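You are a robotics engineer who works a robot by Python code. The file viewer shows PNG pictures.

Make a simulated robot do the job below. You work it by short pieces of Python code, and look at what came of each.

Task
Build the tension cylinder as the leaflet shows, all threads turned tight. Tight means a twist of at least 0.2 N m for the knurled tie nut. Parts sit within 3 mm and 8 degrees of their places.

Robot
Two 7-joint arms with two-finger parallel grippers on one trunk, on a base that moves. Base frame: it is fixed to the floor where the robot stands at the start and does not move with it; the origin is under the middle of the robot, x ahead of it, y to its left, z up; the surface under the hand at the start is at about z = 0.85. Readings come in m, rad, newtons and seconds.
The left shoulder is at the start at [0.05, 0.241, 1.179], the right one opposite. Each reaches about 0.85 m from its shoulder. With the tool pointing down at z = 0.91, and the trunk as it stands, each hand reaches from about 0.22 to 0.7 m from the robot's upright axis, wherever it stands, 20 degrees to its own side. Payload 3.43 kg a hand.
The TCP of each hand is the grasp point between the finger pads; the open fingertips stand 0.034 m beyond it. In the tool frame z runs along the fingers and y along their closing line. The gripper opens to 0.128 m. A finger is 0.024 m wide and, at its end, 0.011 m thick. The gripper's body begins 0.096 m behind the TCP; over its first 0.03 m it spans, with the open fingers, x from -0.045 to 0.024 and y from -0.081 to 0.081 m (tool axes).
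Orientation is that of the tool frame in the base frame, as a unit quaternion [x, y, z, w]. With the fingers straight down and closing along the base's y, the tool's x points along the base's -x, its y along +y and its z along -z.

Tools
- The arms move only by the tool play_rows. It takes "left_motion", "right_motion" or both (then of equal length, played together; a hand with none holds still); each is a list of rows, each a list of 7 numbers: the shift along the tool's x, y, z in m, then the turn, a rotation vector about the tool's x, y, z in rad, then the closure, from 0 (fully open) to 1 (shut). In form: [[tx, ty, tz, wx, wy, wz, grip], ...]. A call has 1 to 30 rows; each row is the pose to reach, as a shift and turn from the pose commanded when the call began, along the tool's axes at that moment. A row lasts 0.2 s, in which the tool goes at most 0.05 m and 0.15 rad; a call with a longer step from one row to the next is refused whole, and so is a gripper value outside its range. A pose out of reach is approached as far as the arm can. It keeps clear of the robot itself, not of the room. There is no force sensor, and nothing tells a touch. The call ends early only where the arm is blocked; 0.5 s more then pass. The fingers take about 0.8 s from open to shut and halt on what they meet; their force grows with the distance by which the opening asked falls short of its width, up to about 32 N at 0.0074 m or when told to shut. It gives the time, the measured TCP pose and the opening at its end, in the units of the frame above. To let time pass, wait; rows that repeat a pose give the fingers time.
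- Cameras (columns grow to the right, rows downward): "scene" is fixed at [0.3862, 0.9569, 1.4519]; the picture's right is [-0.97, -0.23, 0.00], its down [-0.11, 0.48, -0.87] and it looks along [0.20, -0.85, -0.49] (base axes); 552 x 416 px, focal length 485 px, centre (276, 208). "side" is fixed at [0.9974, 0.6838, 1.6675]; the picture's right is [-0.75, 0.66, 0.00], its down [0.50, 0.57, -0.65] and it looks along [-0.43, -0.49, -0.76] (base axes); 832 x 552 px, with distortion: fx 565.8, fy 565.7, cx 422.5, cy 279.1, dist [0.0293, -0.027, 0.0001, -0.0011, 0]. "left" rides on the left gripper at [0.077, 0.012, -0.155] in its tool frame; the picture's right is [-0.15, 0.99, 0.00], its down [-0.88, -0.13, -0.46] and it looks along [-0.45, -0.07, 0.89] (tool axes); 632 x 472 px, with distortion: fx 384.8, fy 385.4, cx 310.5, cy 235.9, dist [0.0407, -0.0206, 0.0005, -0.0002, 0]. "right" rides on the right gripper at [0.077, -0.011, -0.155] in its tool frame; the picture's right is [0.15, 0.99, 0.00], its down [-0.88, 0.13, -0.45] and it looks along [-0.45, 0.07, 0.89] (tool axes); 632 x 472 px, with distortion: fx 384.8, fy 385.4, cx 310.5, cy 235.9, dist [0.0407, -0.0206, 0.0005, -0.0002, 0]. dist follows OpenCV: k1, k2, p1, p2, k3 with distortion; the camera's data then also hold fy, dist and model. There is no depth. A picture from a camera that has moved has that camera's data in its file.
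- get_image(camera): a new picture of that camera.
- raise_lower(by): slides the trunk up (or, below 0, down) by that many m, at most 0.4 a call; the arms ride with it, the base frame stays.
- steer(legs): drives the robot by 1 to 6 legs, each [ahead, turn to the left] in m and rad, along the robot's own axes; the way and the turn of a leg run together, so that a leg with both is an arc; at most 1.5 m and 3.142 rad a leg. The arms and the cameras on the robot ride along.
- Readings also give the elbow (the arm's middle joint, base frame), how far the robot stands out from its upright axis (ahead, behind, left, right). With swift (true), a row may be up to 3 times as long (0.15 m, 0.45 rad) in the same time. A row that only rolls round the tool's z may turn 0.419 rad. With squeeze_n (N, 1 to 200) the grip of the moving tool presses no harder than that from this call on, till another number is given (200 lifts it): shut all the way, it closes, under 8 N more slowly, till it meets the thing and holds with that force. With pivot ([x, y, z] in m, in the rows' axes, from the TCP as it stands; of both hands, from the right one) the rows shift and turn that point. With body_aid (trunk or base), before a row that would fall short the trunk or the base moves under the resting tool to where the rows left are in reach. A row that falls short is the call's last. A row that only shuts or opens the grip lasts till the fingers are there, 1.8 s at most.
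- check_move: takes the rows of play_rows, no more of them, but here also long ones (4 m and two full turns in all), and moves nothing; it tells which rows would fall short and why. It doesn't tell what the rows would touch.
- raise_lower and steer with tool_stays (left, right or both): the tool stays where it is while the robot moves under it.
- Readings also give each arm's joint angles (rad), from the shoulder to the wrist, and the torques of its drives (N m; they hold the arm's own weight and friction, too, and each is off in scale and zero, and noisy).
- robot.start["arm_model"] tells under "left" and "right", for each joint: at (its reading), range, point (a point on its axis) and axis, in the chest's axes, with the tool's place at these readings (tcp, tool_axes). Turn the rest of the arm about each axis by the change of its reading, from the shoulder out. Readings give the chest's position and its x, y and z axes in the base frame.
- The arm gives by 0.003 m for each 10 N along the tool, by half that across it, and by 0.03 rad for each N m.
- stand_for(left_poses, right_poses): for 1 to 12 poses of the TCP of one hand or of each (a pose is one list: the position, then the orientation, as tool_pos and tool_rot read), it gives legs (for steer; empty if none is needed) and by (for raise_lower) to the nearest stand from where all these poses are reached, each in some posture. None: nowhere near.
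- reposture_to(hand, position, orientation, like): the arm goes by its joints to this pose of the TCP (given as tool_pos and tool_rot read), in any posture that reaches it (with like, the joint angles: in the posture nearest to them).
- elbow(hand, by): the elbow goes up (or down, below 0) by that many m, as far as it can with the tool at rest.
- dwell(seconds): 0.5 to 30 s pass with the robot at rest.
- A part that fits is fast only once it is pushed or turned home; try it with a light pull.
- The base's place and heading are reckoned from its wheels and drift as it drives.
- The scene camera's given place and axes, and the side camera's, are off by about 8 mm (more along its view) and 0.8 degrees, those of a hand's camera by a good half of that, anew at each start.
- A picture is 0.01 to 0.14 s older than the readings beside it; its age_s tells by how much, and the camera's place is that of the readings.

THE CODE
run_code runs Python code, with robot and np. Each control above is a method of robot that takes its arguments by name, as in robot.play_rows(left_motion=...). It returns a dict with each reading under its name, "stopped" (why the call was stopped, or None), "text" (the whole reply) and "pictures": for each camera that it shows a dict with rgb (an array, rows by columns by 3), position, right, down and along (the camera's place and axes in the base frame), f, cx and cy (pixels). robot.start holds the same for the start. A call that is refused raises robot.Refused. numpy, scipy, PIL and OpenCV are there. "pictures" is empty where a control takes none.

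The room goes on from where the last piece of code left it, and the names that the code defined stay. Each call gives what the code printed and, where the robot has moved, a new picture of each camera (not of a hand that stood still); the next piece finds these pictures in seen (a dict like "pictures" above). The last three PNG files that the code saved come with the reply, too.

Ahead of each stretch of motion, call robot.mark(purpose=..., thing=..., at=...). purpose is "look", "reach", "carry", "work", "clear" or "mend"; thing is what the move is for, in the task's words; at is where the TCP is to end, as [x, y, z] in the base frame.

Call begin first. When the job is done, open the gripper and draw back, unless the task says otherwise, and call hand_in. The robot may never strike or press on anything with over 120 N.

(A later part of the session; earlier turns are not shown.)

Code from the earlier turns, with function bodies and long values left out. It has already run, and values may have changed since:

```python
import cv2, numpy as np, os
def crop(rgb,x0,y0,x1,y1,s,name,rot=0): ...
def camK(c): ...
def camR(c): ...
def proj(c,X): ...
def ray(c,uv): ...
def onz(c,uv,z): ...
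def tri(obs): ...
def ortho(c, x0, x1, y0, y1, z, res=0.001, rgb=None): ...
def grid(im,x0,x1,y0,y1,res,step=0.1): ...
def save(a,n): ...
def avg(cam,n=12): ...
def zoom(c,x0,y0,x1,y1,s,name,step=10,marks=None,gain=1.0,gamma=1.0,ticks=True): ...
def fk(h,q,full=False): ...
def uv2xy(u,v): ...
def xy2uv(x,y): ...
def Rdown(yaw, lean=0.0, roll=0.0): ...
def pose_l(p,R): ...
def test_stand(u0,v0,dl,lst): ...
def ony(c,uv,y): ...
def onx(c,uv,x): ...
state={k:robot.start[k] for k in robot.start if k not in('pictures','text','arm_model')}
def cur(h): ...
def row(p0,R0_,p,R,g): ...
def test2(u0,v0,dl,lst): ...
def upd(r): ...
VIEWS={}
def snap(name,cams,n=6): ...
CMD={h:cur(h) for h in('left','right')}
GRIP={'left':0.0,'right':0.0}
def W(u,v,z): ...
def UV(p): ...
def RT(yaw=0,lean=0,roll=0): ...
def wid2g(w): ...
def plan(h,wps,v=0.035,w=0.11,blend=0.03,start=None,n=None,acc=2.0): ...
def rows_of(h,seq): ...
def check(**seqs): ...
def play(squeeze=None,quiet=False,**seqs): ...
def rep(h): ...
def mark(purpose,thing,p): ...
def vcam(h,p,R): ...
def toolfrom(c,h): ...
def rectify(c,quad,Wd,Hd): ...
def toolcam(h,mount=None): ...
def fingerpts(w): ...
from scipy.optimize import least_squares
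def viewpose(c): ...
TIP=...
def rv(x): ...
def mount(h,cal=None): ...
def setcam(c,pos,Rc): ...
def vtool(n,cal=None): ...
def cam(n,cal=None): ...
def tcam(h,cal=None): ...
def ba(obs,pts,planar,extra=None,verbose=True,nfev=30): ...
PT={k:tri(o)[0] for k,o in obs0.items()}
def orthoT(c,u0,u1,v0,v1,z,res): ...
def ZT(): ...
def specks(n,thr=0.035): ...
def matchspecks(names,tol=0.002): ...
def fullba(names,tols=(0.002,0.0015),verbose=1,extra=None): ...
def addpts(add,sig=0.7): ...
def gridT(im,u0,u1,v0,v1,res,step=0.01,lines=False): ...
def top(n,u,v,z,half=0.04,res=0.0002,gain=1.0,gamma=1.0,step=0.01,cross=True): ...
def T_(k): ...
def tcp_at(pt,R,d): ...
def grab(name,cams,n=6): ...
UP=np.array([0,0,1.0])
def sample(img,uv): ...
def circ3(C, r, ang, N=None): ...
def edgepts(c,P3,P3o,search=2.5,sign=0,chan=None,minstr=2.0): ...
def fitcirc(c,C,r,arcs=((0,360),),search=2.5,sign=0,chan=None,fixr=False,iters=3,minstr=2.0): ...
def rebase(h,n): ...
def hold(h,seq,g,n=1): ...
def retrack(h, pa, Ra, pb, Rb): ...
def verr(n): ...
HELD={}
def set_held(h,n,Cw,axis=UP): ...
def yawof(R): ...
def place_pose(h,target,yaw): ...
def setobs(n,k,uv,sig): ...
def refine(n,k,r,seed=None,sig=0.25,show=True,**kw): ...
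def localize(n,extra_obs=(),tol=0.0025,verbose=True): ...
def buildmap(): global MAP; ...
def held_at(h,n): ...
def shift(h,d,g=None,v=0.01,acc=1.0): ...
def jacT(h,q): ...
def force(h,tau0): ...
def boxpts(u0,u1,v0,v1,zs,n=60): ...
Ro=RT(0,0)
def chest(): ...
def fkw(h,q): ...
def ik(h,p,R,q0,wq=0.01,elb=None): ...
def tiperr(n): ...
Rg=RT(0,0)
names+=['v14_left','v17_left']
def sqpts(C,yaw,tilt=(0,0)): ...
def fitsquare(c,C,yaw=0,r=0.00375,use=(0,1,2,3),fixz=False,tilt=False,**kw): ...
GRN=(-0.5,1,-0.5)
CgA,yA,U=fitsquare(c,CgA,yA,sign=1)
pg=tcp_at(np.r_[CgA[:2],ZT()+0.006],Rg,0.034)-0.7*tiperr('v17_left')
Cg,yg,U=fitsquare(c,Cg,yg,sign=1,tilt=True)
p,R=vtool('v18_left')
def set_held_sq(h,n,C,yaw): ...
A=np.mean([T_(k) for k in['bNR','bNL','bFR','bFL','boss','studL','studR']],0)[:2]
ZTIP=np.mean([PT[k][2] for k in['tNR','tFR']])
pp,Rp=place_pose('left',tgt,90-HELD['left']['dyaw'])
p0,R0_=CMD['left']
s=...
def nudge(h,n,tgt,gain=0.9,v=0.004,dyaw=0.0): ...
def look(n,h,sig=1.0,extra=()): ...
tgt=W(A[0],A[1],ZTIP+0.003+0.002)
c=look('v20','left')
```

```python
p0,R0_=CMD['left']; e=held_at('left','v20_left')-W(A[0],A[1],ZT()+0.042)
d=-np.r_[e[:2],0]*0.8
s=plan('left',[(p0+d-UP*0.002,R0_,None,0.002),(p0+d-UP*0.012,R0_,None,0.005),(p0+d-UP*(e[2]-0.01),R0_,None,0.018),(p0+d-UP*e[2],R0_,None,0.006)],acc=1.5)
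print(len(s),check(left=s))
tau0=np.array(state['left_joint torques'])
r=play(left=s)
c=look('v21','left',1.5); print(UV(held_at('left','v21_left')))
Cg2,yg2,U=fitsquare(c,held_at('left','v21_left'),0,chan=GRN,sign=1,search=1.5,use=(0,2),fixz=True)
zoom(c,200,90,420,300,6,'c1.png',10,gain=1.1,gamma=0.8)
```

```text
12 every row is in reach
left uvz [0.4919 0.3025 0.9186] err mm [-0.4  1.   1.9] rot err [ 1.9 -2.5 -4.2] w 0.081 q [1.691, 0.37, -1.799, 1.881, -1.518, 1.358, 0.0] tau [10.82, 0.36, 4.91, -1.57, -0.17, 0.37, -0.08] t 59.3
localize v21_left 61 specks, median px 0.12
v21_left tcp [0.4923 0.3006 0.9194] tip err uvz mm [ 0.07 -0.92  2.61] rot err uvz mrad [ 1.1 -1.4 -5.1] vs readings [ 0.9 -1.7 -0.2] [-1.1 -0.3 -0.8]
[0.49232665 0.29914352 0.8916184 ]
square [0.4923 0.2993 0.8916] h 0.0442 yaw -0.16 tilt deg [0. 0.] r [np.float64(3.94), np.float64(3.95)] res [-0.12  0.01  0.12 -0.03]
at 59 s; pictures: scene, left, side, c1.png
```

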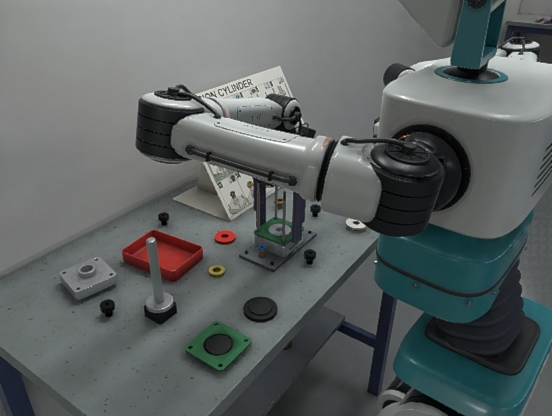

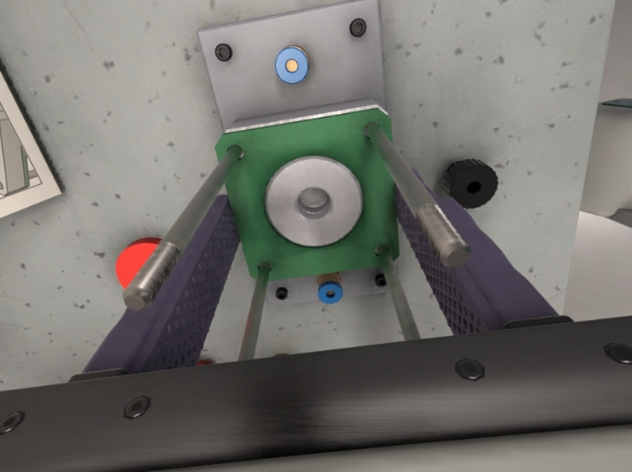

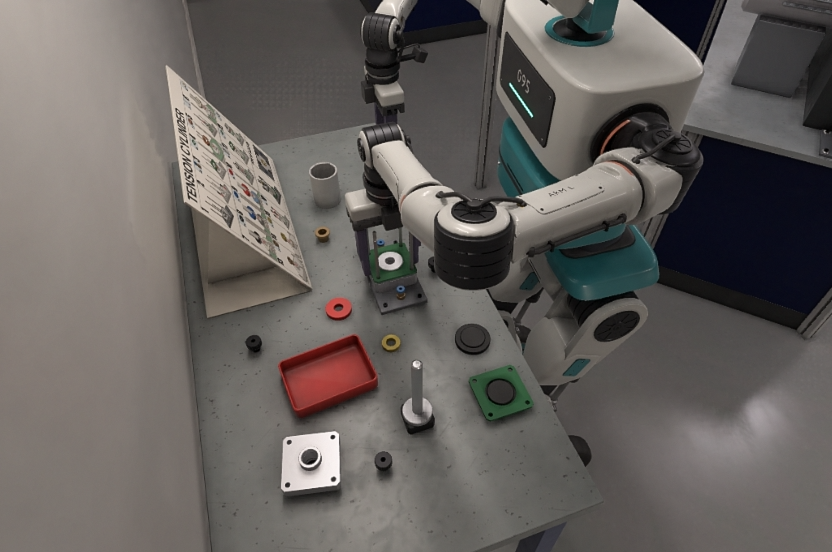

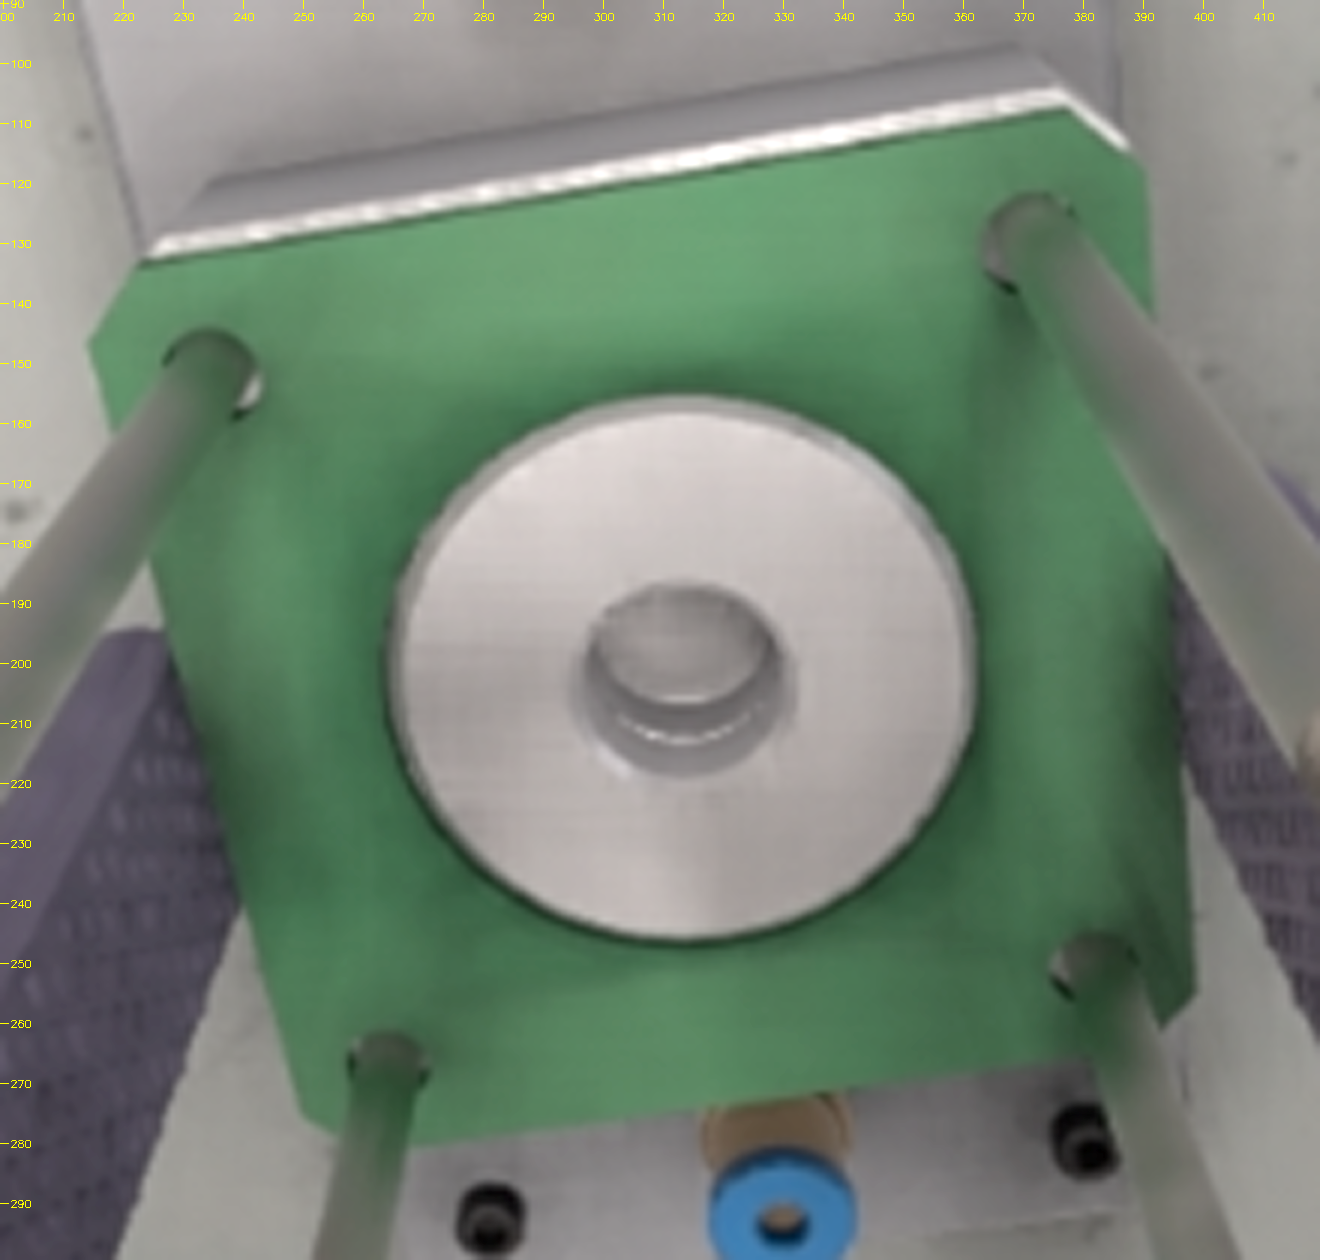

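```python
r=play(left=shift('left',W(-0.0002,-0.0003,-0.004),v=0.003))
c=look('v22','left',1.5); print(UV(held_at('left','v22_left')),held_at('left','v22_left')[2]-ZT())
```

```text
left uvz [0.4924 0.3023 0.9181] err mm [0.3 1.1 5.4] rot err [ 9.5  7.6 -7. ] w 0.081 q [1.686, 0.367, -1.796, 1.866, -1.506, 1.363, -0.014] tau [7.9, -0.89, 3.03, -1.1, -0.43, -0.28, 0.03] t 60.1
localize v22_left 58 specks, median px 0.12
v22_left tcp [0.4929 0.3004 0.9188] tip err uvz mm [ 0.46 -0.73  6.04] rot err uvz mrad [ 4.2 11.3 -5.5] vs readings [ 0.9 -1.3  0. ] [-1.1  1.   0.7]
[0.49254277 0.29903151 0.89104253] 0.04359623588485673
at 60 s; pictures: scene, side
```

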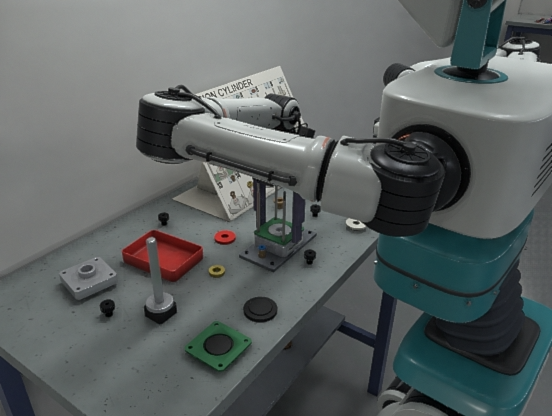

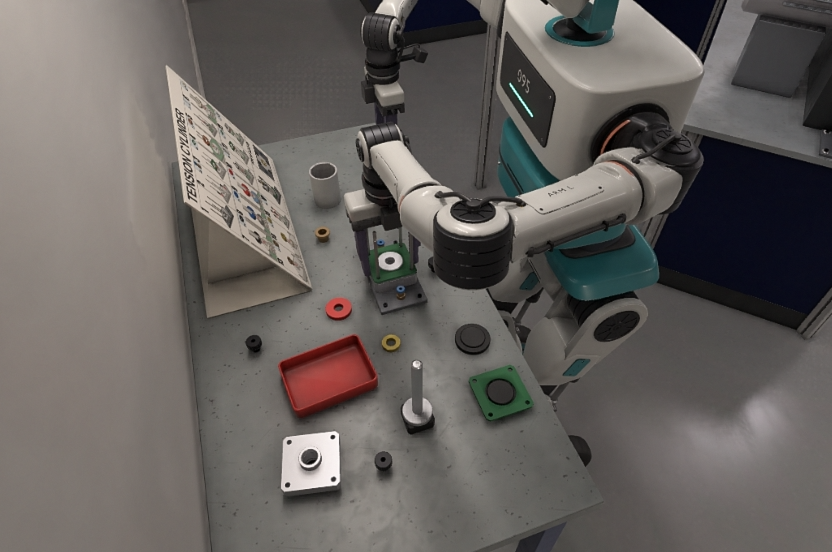

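```python
TIP0={h:list(v) for h,v in TIP.items()}
TIP0['left']+=[((0.011,-0.0488,0.034),(215.3,196.5)),((-0.011,-0.0488,0.034),(226.5,235.5)),((0.011,0.0488,0.034),(408.5,166.5))]
names+=['v19_left','v21_left']
VIEWS['v21_left']['sig']=1.0
for k,uv in(('tFR',(139,299)),('tNR',(457,258))): refine('v21_left',k,0.002,uv,search=4)
import copy
for dy in(0.0,0.0006,0.001):
    for h in TIP: TIP[h]=[((p[0],p[1]+np.sign(p[1])*dy,p[2]),uv) for p,uv in TIP0[h]]
    print('dy',dy); fullba(names,tols=(0.0015,))
```

```text
v21_left tFR [135.99 302.35] [0.5234 0.2666 1.0072] r 2.25 e 0.43 62
v21_left tNR [457.61 258.16] [0.4597 0.267  1.0066] r 1.96 e 0.13 82
dy 0.0
iters 4 cost 323.8 n 2715
m_left [-1.1 -1.2  4.4  1.9 -6.3 10.8] +- [0.2 0.2 0.4 0.6 0.7 1. ]
m_right [ 1.8 -5.4  0.6  5.6 -3.   1.7] +- [0.3 0.2 0.4 0.7 0.8 1.1]
f_scene [-9.5  1.1 -6.2  5.2 15.7  4.3] +- [1.4 1.1 1.5 1.4 1.3 1.2]
f_side [-3.2 -0.  -1.5 -3.4  2.7  4.4] +- [1.2 1.  1.  0.9 1.1 1. ]
odo [-0.2 -7.7  8.5] +- [0.6 0.8 1.1]
zt [-2.3] +- [0.5]
{'v0_left': (45, 0.14), 'v0_right': (133, 0.12), 'v0_scene': (54, 0.21), 'v0_side': (94, 0.18), 'v10_right': (43, 0.06), 'v11_left': (68, 0.08), 'v12_left': (26, 0.07), 'v14_left': (71, 0.09), 'v17_left': (40, 0.07), 'v19_left': (82, 0.08), 'v1_left': (98, 0.11), 'v1_right': (141, 0.08), 'v21_left': (75, 0.1), 'v2_right': (23, 0.1), 'v3_right': (48, 0.05), 'v4_right': (33, 0.07), 'v5_right': (64, 0.1)}
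left tip [[0.6, -0.6], [0.2, -1.6], [-0.4, 0.8], [-0.2, -0.1], [1.8, 0.4], [-1.2, 1.6], [0.4, -0.1], [0.7, 0.3], [0.6, -1.0], [-0.8, 1.1]]
right tip [[0.5, 0.5], [-0.0, -0.3], [-0.4, 0.6], [-0.1, -0.3], [1.2, 0.6], [-1.0, 0.3], [-1.2, -0.4]]
dy 0.0006
iters 4 cost 307.1 n 2715
m_left [-0.7 -1.2  3.2  1.9 -6.3 10.7] +- [0.2 0.2 0.4 0.6 0.7 1. ]
m_right [ 2.3 -5.4 -0.7  5.6 -3.1  1.6] +- [0.3 0.2 0.4 0.7 0.8 1.1]
f_scene [-9.9  1.5 -4.9  5.2 15.7  4.4] +- [1.4 1.1 1.5 1.4 1.3 1.2]
f_side [-3.5  0.4 -0.2 -3.5  2.7  4.5] +- [1.2 1.  1.  0.9 1.1 1. ]
odo [-0.2 -7.6  8.6] +- [0.6 0.8 1.1]
zt [-1.2] +- [0.5]
{'v0_left': (45, 0.14), 'v0_right': (133, 0.12), 'v0_scene': (54, 0.21), 'v0_side': (94, 0.18), 'v10_right': (43, 0.06), 'v11_left': (68, 0.08), 'v12_left': (26, 0.07), 'v14_left': (71, 0.09), 'v17_left': (40, 0.07), 'v19_left': (82, 0.08), 'v1_left': (98, 0.11), 'v1_right': (141, 0.08), 'v21_left': (75, 0.1), 'v2_right': (23, 0.09), 'v3_right': (48, 0.05), 'v4_right': (33, 0.07), 'v5_right': (64, 0.1)}
left tip [[0.3, -0.7], [-0.1, -1.8], [0.0, 0.6], [0.2, -0.5], [0.9, 0.5], [-0.2, 1.4], [-0.4, -0.3], [0.3, 0.3], [0.1, -1.2], [-0.2, 1.0]]
right tip [[0.1, 0.5], [-0.5, -0.6], [-0.1, 0.7], [0.3, -0.5], [0.2, 0.5], [-0.2, 0.5], [-0.3, -0.5]]
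dy 0.001
iters 4 cost 308.4 n 2715
m_left [-0.4 -1.2  2.3  1.9 -6.4 10.6] +- [0.2 0.2 0.4 0.6 0.7 1. ]
m_right [ 2.6 -5.5 -1.5  5.6 -3.2  1.6] +- [0.3 0.2 0.4 0.7 0.8 1.1]
f_scene [-10.2   1.7  -4.    5.1  15.7   4.5] +- [1.4 1.1 1.5 1.4 1.3 1.2]
f_side [-3.7  0.7  0.7 -3.5  2.7  4.6] +- [1.2 1.  1.  0.9 1.1 1. ]
odo [-0.2 -7.5  8.7] +- [0.6 0.8 1.1]
zt [-0.5] +- [0.5]
{'v0_left': (45, 0.14), 'v0_right': (133, 0.12), 'v0_scene': (54, 0.21), 'v0_side': (94, 0.19), 'v10_right': (43, 0.06), 'v11_left': (68, 0.08), 'v12_left': (26, 0.08), 'v14_left': (71, 0.09), 'v17_left': (40, 0.07), 'v19_left': (82, 0.08), 'v1_left': (98, 0.11), 'v1_right': (141, 0.08), 'v21_left': (75, 0.1), 'v2_right': (23, 0.08), 'v3_right': (48, 0.05), 'v4_right': (33, 0.07), 'v5_right': (64, 0.1)}
left tip [[0.1, -0.7], [-0.3, -2.0], [0.3, 0.5], [0.4, -0.7], [0.4, 0.5], [0.4, 1.2], [-1.0, -0.4], [-0.0, 0.3], [-0.2, -1.4], [0.3, 0.8]]
right tip [[-0.2, 0.5], [-0.7, -0.8], [0.1, 0.8], [0.5, -0.6], [-0.4, 0.5], [0.3, 0.6], [0.2, -0.6]]
at 60 s; pictures: none, as the robot has not moved
```

```python
buildmap()
A=np.mean([T_(k) for k in['bNR','bNL','bFR','bFL','boss','studL','studR']],0)[:2]
ZTIP=np.mean([PT[k][2] for k in['tNR','tFR']]); print(A,ZTIP-ZT(),ZT())
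p0,R0_=CMD['left']; pn=p0+UP*0.005
s=[(pn,R0_,1.0),(pn,R0_,wid2g(0.094))]
GRIP['left']=wid2g(0.094)
s+=plan('left',[(pn+UP*0.03,R0_,None,0.02)],start=(pn,R0_),acc=1.0)
GRIP['left']=1.0
mark('clear','first gasket',s[-1][0])
r=play(left=s,squeeze=200)
c=look('v23','left')
Cg2,yg2,U=fitsquare(c,W(A[0],A[1],ZT()+0.039),0,chan=GRN,sign=1,search=1.5,use=(0,2),fixz=True)
zoom(c,200,70,420,280,6,'c1.png',10,gain=1.1,gamma=0.8,marks=proj(c,boxpts(A[0]-0.041,A[0]+0.041,A[1]-0.041,A[1]+0.041,[ZT()+0.039],20)))
```

```text
map 287
[0.49106656 0.29887255] 0.15945839471089618 0.8495478043047987
left uvz [0.492  0.2998 0.948 ] err mm [-0.1 -1.5  0.3] rot err [ 0.7 -0.8 -2.5] w 0.0942 q [1.751, 0.367, -1.766, 1.881, -1.449, 1.393, -0.005] tau [12.27, -0.28, 6.77, -1.59, 0.03, 0.13, -0.03] t 61.8
localize v23_left 76 specks, median px 0.09
v23_left tcp [0.4914 0.2991 0.9478] tip err uvz mm [-0.62 -2.07  0.07] rot err uvz mrad [ 2.4 -1.1 -4. ] vs readings [-0.2 -0.6 -0.8] [ 0.2 -0.6 -0.8]
square [0.4916 0.2993 0.8885] h 0.039 yaw -0.19 tilt deg [0. 0.] r [np.float64(3.97), np.float64(4.11)] res [-0.18  0.02  0.18 -0.04]
at 62 s; pictures: scene, left, side, c1.png
```

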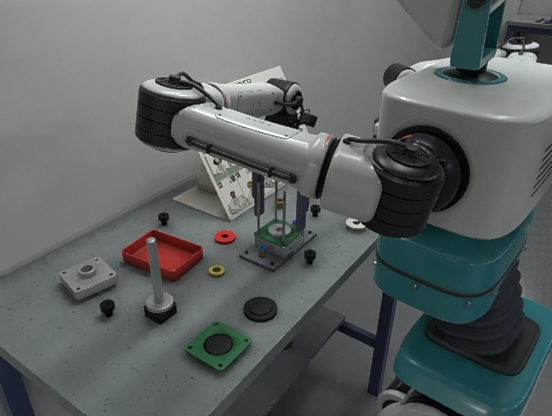

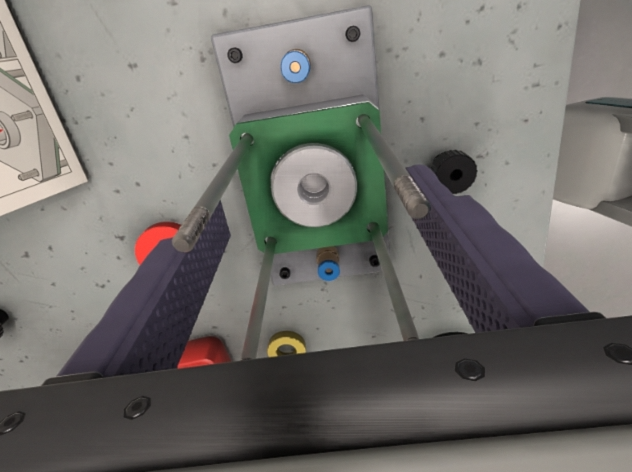

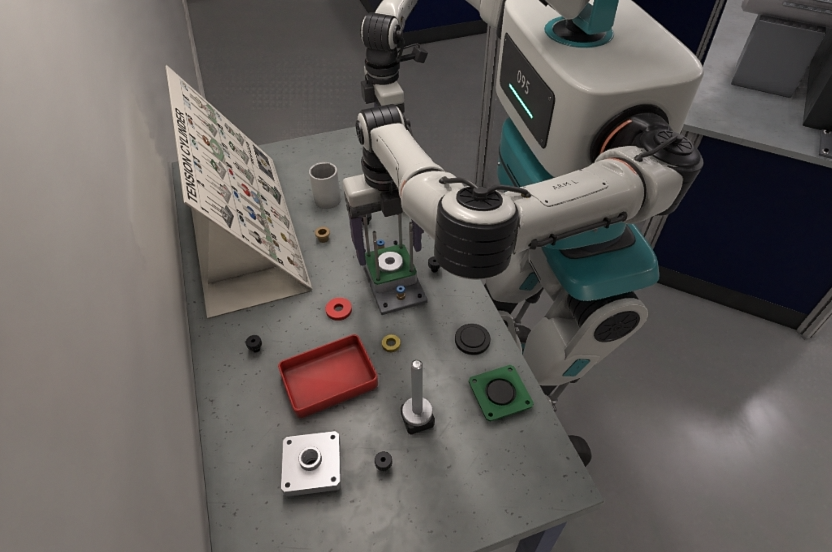

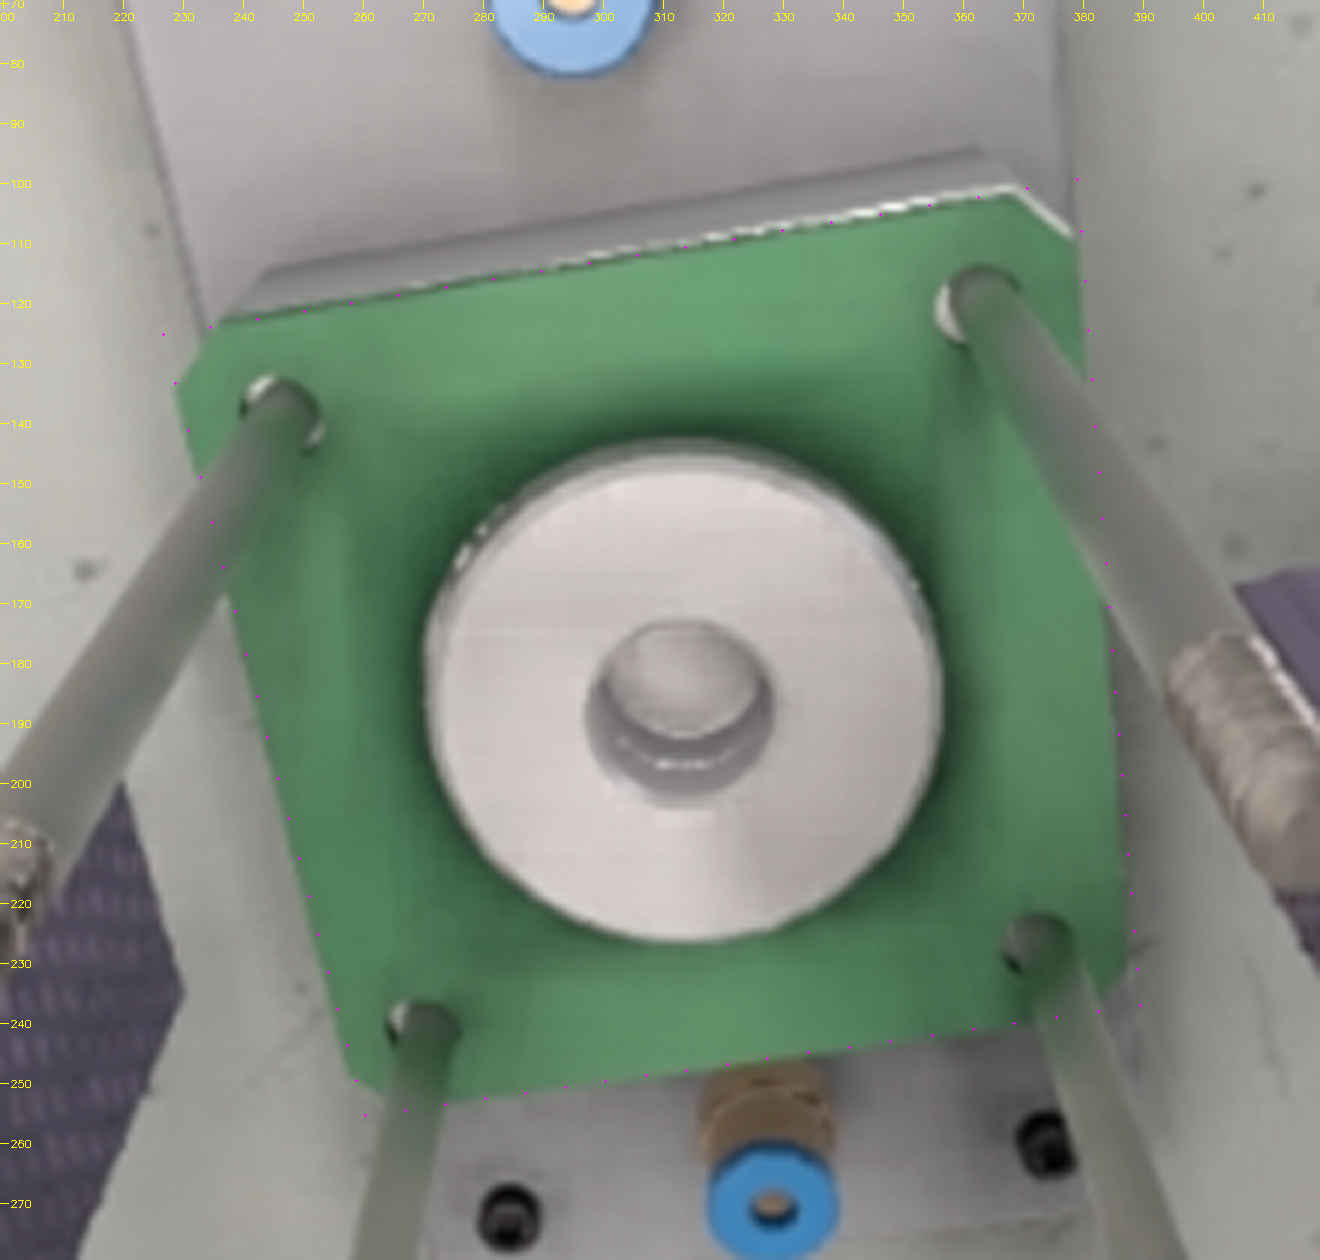

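```python
def fitcirc3(vs,C,r,iters=3,search=2.5,fixr=False,**kw):
    """vs: {view: arcs}; one level circle seen in several views"""
    C=np.array(C,float)
    for it in range(iters):
        Es={n:fitcirc(cam(n),C,r,arcs=a,iters=1,search=search if it==0 else 1.5,**kw)[3] for n,a in vs.items()}
        def f(x):
            o=[]
            for n,E in Es.items():
                c=cam(n); X=onz(c,E,x[2]); o.append((np.linalg.norm(X[:,:2]-x[:2],axis=1)-(r if fixr else x[3]))/(np.linalg.norm(C-c['position'])/c['f']))
            return np.concatenate(o)
        o=least_squares(f,np.r_[C,r],loss='cauchy',f_scale=0.25,x_scale=0.001); C=o.x[:3]; r=r if fixr else o.x[3]
    print('circle',UV(C).round(4),'h',round(C[2]-ZT(),4),'r',round(r*1000,2),'e',np.median(np.abs(o.fun)).round(2)); return C,r
F=((0,360),)
DISC={}
print('orange'); DISC['orange']=fitcirc3({'v10_right':((-100,100),),'v0_right':((-20,150),),'v0_side':((150,270),),'v0_scene':((-150,-50),)},PT['orange'],0.02,chan=(1,0,-1),sign=-1)
fitcirc3({'v10_right':F,'v0_right':F},DISC['orange'][0],0.0085,chan=(1,0,0),sign=1)
print('blue'); DISC['blue']=fitcirc3({'v10_right':((-20,130),),'v3_right':((-150,10),),'v0_right':((-100,100),),'v0_left':((-130,20),)},PT['blue'],0.024,chan=(-1,0,1),sign=-1)
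fitcirc3({'v10_right':F,'v3_right':F,'v4_right':F,'v0_right':F},DISC['blue'][0],0.0085,chan=(0,0,1),sign=1)
print('white'); DISC['white']=fitcirc3({'v10_right':F,'v4_right':F,'v0_right':F},PT['white'],0.024,sign=-1)
fitcirc3({'v10_right':F,'v3_right':F,'v4_right':F,'v0_right':F},DISC['white'][0],0.0085,sign=1)
print('black'); DISC['black']=fitcirc3({'v10_right':((-150,30),),'v0_side':((150,270),),'v0_scene':((-150,-50),)},PT['black'],0.021,sign=1,search=4)
c=cam('v0_scene'); M=[]
for k,(C,r_) in DISC.items():
    for z in(C[2],ZT()+0.008): M.append(proj(c,circ3(np.r_[C[:2],z],r_,np.arange(0,360,12))))
zoom(c,340,175,410,235,18,'c1.png',5,marks=np.vstack(M),gain=1.5,gamma=0.8)
c=cam('v10_right'); M=[]
for k,(C,r_) in DISC.items():
    for z in(C[2],ZT()+0.008): M.append(proj(c,circ3(np.r_[C[:2],z],r_,np.arange(0,360,8))))
save(np.vstack([zoom(c,140,115,370,225,7,None,10,marks=np.vstack(M),gain=1.5,gamma=0.8),zoom(c,400,150,630,260,7,None,10,marks=np.vstack(M),gain=1.3,gamma=0.8)]),'c2.png')
```

```text
orange
circle [ 0.3906 -0.0309  0.8634] h 0.0138 r 19.84 e 0.1
circle [ 0.3905 -0.031   0.8639] h 0.0143 r 8.87 e 0.12
blue
circle [0.3908 0.049  0.865 ] h 0.0155 r 24.08 e 0.05
circle [0.3908 0.049  0.8651] h 0.0156 r 8.66 e 0.11
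white
circle [0.3909 0.1289 0.8632] h 0.0137 r 24.02 e 0.11
circle [0.3909 0.1289 0.8632] h 0.0137 r 8.62 e 0.1
black
circle [ 0.3906 -0.111   0.8617] h 0.0122 r 21.53 e 0.1
at 62 s; pictures: c1.png, c2.png
```

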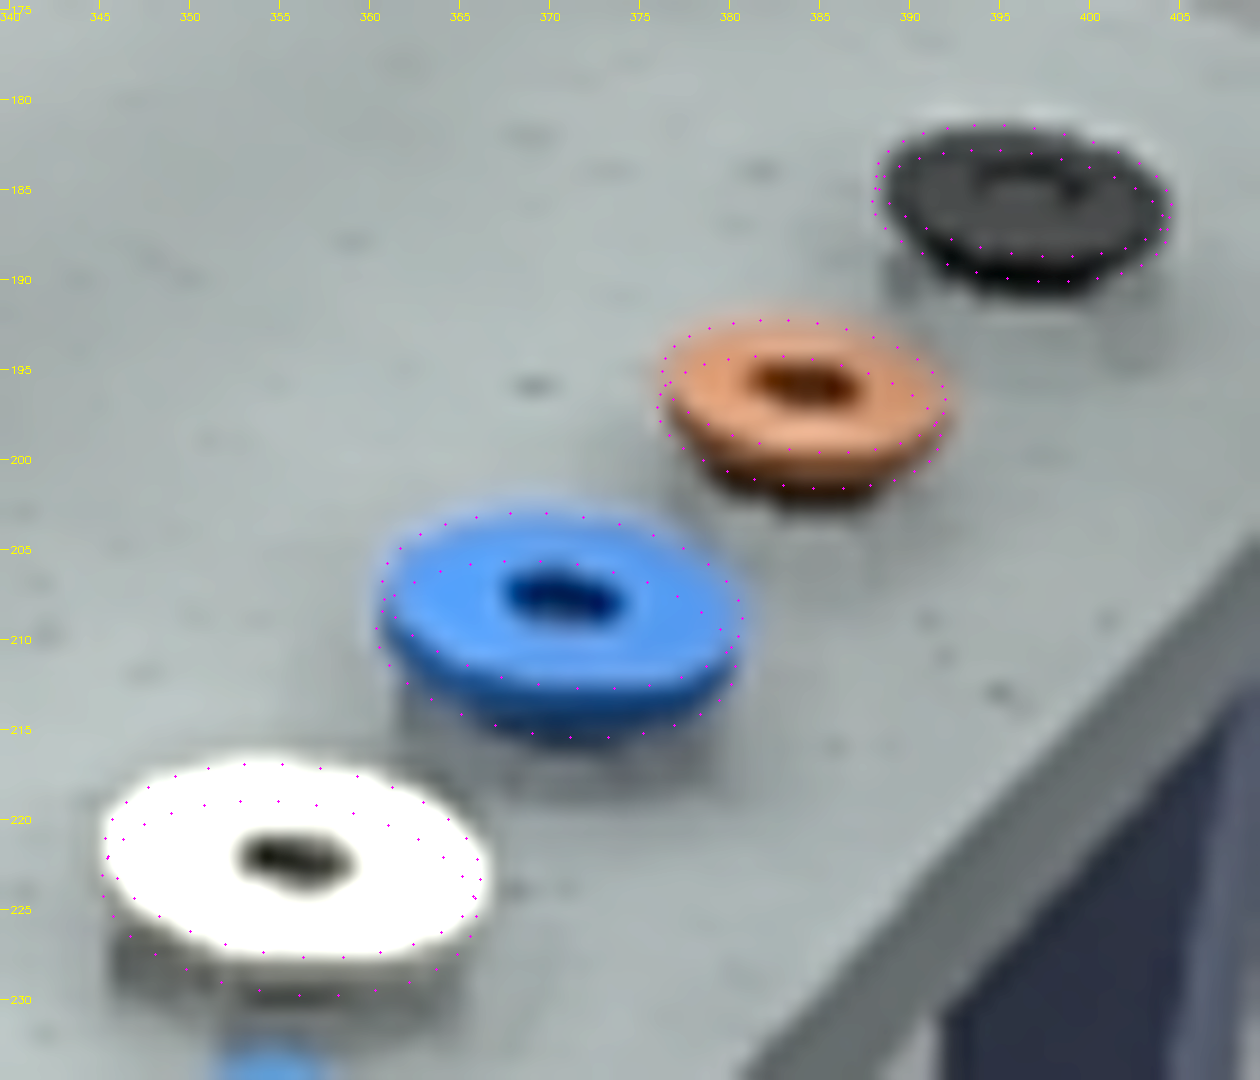

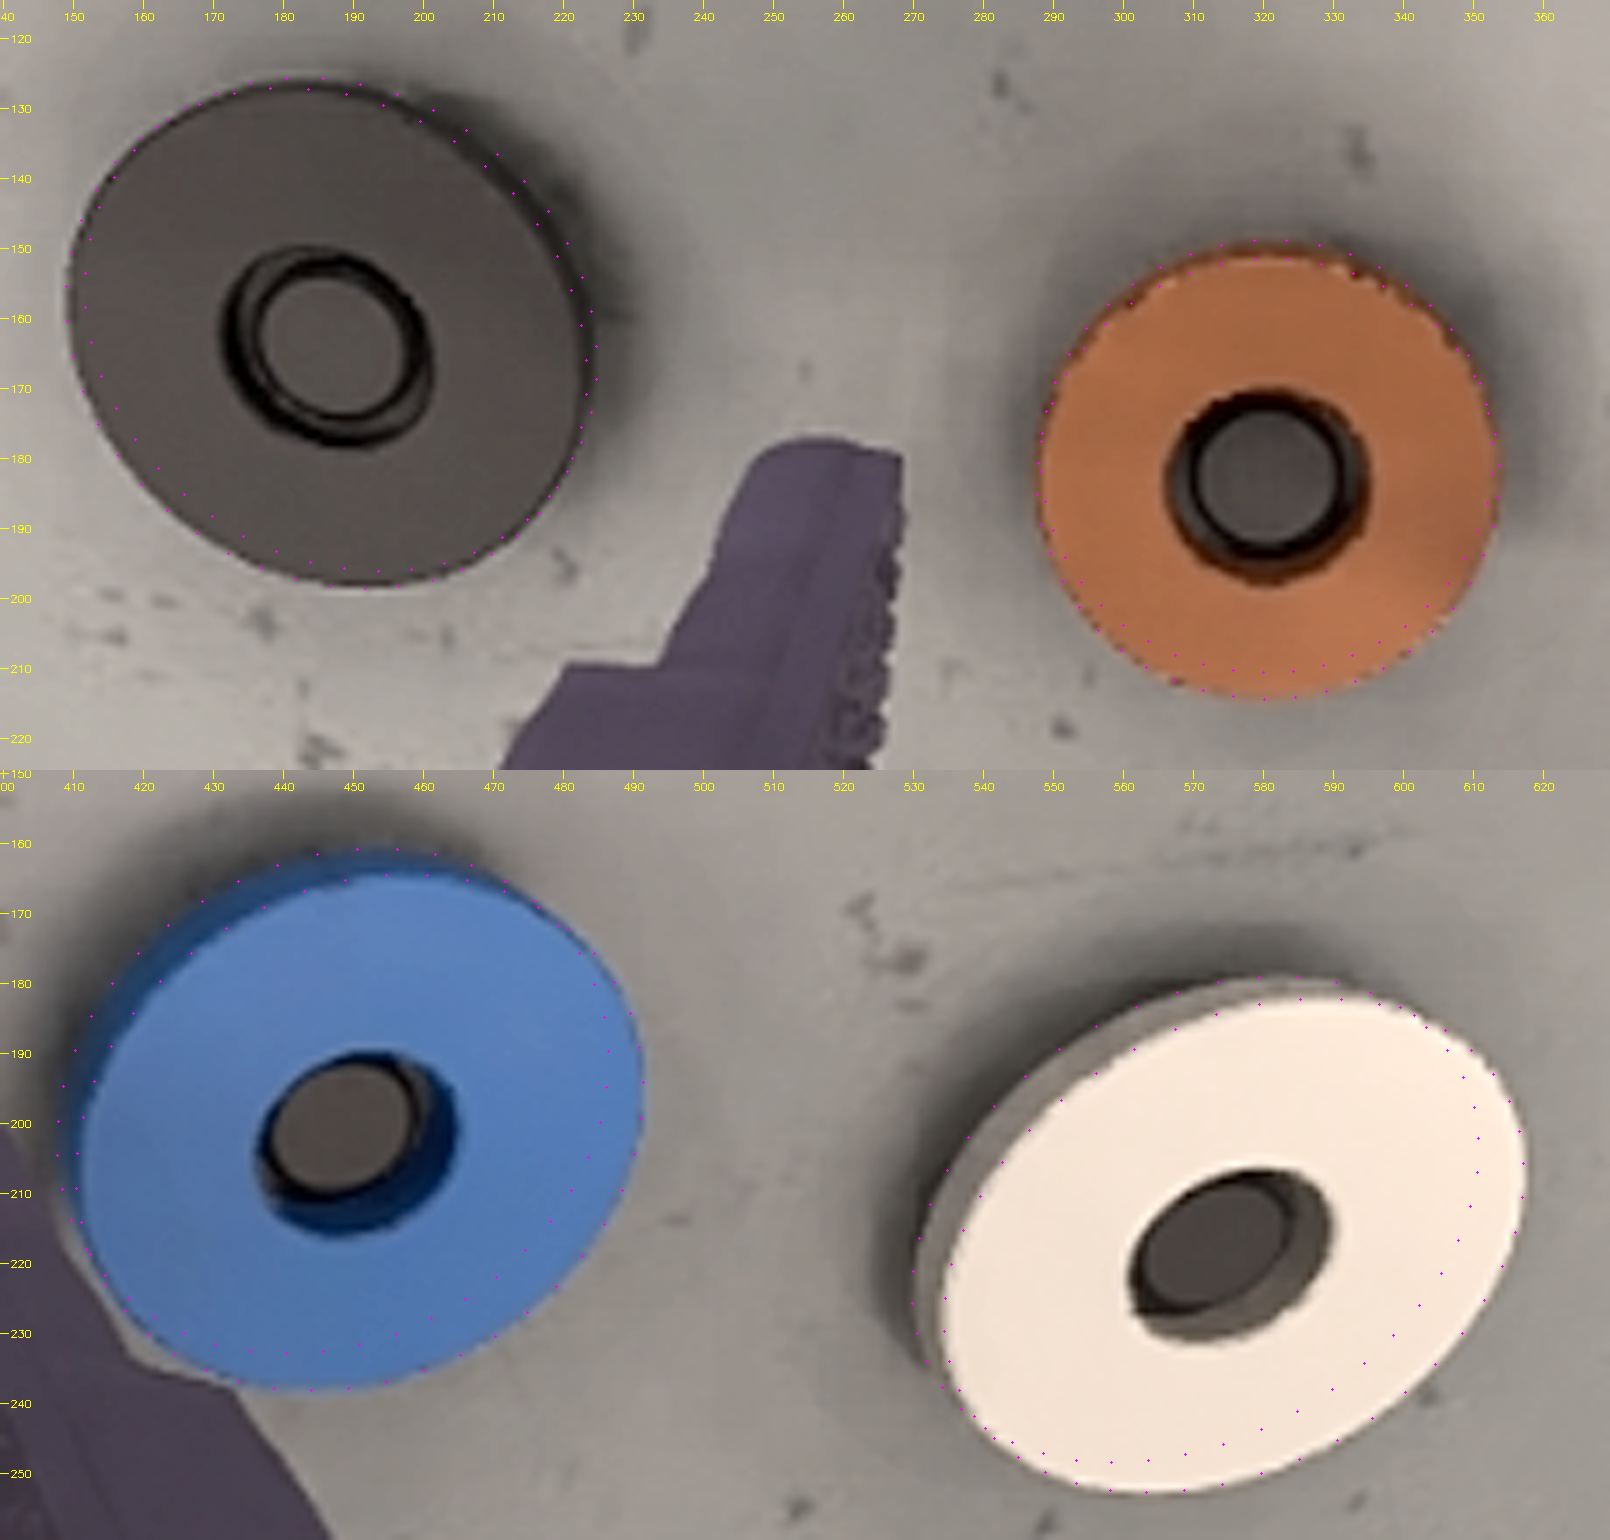

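```python
Co=DISC['orange'][0]; verr('v10_right')
pg=tcp_at(np.r_[Co[:2],ZT()+0.008],Ro,0.034)-0.7*tiperr('v10_right')
rod=T_('rod'); print(rod)
Rr=RT(90,0); phL=tcp_at(W(rod[0],rod[1],rod[2]+0.015),Rr,0.034)
sL=plan('left',[(W(A[0],A[1]+0.095,1.02),Rr,None),(phL+W(-0.01,-0.06,0.005),Rr,wid2g(0.05)),(phL,Rr,wid2g(0.045),0.025)],v=0.035)
sR=plan('right',[(pg,Ro,wid2g(0.052))],v=0.012)
sR=hold('right',sR,wid2g(0.052),1); sR=hold('right',sR,1.0,len(sL)-len(sR)); 
print(len(sL),len(sR),check(left=sL,right=sR))
mark('reach','orange washer',pg)
r=play(left=sL,right=sR,squeeze=20)
cL=look('v24','left'); c=look('v24','right')
C,rr,e,E=fitcirc(c,Co,0.0088,chan=(1,0,0),sign=1); print(UV(C),rr,e)
C2,rr,e,E=fitcirc(c,Co,0.02,arcs=((-60,60),),chan=(1,0,-1),sign=-1,fixr=True); print(UV(C2),rr,e)
p,R=vtool('v24_right'); print(R.T@(C-p))
```

```text
v10_right tcp [ 0.3931 -0.0309  0.9271] tip err uvz mm [ 1.17 -0.89  0.79] rot err uvz mrad [ 3.9 -0.4 -2.6] vs readings [0.4 0.2 0.1] [ 0.1 -0.2 -0.8]
[0.54122211 0.59904275 1.00801258]
13 13 every row is in reach
left uvz [0.5412 0.5993 1.0588] err mm [0.  0.3 1.8] rot err [-0.6  4.4 -0.8] w 0.045 q [1.95, 1.182, -1.677, 1.876, -1.354, 1.761, -0.778] tau [9.35, -3.15, 6.53, -1.56, -0.08, 0.09, 0.04] t 64.8
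right uvz [ 0.3928 -0.0326  0.8921] err mm [ 3.  -2.3  1.1] rot err [-2.7 -3.6 -0.9] w 0.0388 q [1.602, 1.332, -1.834, 2.335, -1.733, 1.395, -2.206] tau [6.34, -0.47, 4.66, 0.86, -0.01, -0.15, 0.16] t 64.8
localize v24_left 47 specks, median px 0.16
v24_left tcp [0.5416 0.599  1.0592] tip err uvz mm [ 0.21 -0.16  2.23] rot err uvz mrad [-2.5  4.5 -0.3] vs readings [ 0.1 -0.5  0.5] [-0.4  0.4  0.2]
localize v24_right 26 specks, median px 0.13
v24_right tcp [ 0.3925 -0.0317  0.8925] tip err uvz mm [ 2.82 -1.39  1.49] rot err uvz mrad [-0.7 -4.5 -2.4] vs readings [-0.2  0.2 -0.1] [ 0.3 -0.5 -1.3]
[ 0.39091698 -0.03155091  0.86337982] 0.008913444152053392 0.15889458230149747
[ 0.39061348 -0.03174957  0.86337982] 0.02 0.11029398981835434
[0.00166576 0.00016448 0.02909947]
at 65 s; pictures: scene, right, left, side
```

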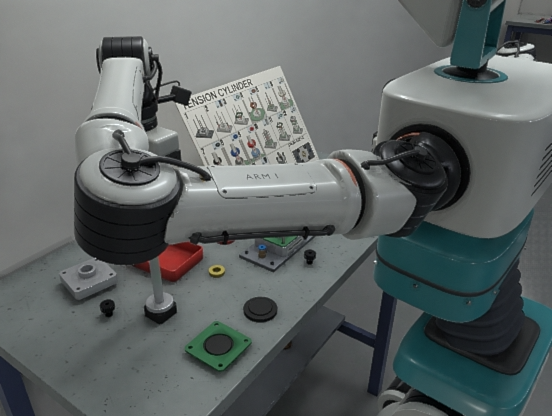

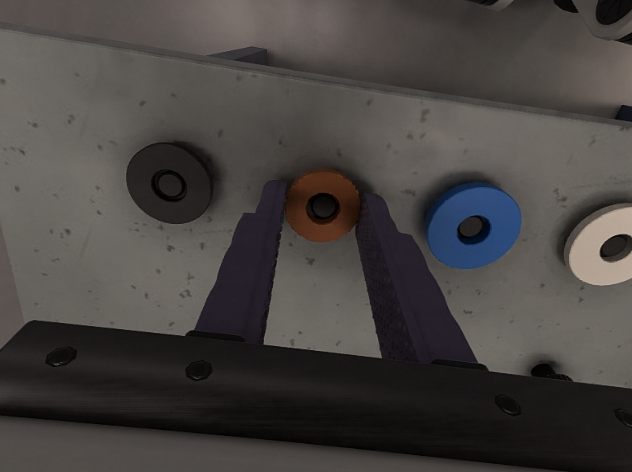

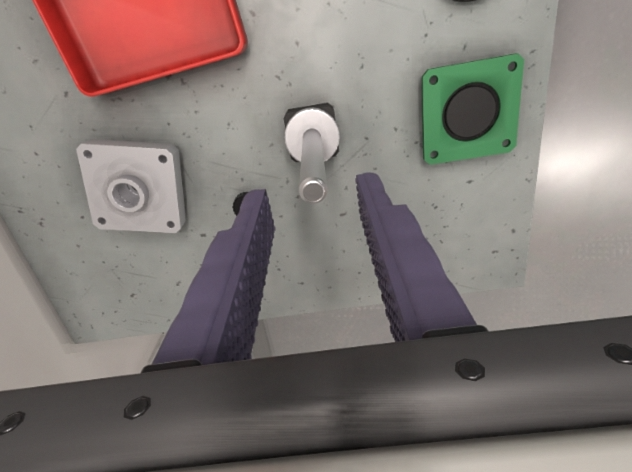

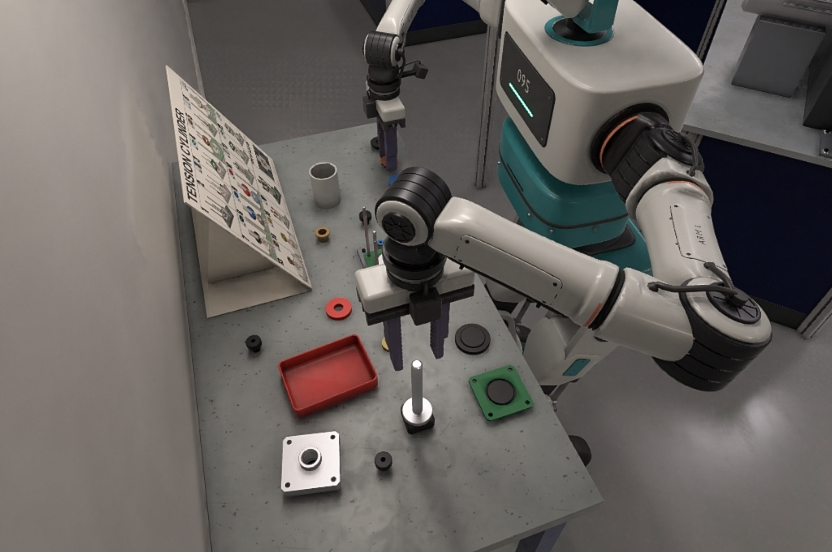

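```python
set_held('right','v24_right',(C+C2)/2)
BOSS=PT['boss'][2]; print(BOSS-ZT())
tgt=W(A[0],A[1],BOSS+0.006+0.005)
pp,Rp=place_pose('right',tgt,0)
p0,R0_=CMD['right']; zhi=ZTIP+0.034+0.022
s=plan('right',[(p0+UP*0.02,R0_,1.0,0.012),(W(0.45,0.16,zhi),Rp,1.0),(np.r_[pp[:2],zhi],Rp,1.0),(pp+UP*0.02,Rp,1.0,0.028),(pp,Rp,1.0,0.01)],v=0.04)
print(len(s),check(right=s)); print(np.array([UV(x[0]) for x in s]).round(3).tolist())
mark('carry','orange washer',pp-UP*0.005)
r=play(right=s)
c=look('v25','right'); Cw=held_at('right','v25_right'); print(UV(Cw-tgt)*1000)
C,rr,e,E=fitcirc(c,Cw,0.0088,chan=(1,0,-1),sign=1); print(UV(C-tgt)*1000,rr,e)
zoom(c,220,110,430,290,6,'c1.png',10,gain=1.2,gamma=0.8,marks=proj(c,circ3(W(A[0],A[1],BOSS),0.0235,np.arange(0,360,8))))
```

```text
0.04426767453371938
20 every row is in reach
[[0.39, -0.03, 0.894], [0.39, -0.03, 0.903], [0.394, -0.018, 0.919], [0.402, 0.007, 0.941], [0.411, 0.037, 0.965], [0.42, 0.066, 0.989], [0.43, 0.096, 1.013], [0.439, 0.126, 1.037], [0.449, 0.157, 1.056], [0.46, 0.191, 1.065], [0.471, 0.229, 1.065], [0.483, 0.266, 1.065], [0.49, 0.291, 1.056], [0.493, 0.299, 1.034], [0.493, 0.299, 1.007], [0.493, 0.299, 0.98], [0.493, 0.299, 0.957], [0.493, 0.299, 0.944], [0.493, 0.299, 0.936], [0.493, 0.299, 0.934]]
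right uvz [0.4961 0.2983 0.9329] err mm [ 3.3 -0.6 -1. ] rot err [-0.4  0.4 -0.9] w 0.0388 q [1.712, 0.106, -1.761, 1.66, -1.449, 1.384, -1.695] tau [11.37, 0.45, 5.46, -1.46, -0.06, -0.24, 0.1] t 69.5
localize v25_right 50 specks, median px 0.13
v25_right tcp [0.4957 0.2982 0.9341] tip err uvz mm [ 2.94 -0.68  0.14] rot err uvz mrad [-0.3  0.4 -2. ] vs readings [-0.9  0.3  0.3] [-0.   0.1 -0.1]
[ 2.94075183 -0.67965799  0.1376517 ]
[ 3.10129013 -0.44898661  0.1376517 ] 0.008917250888961418 0.09959035671195732
at 69 s; pictures: scene, right, side, c1.png
```

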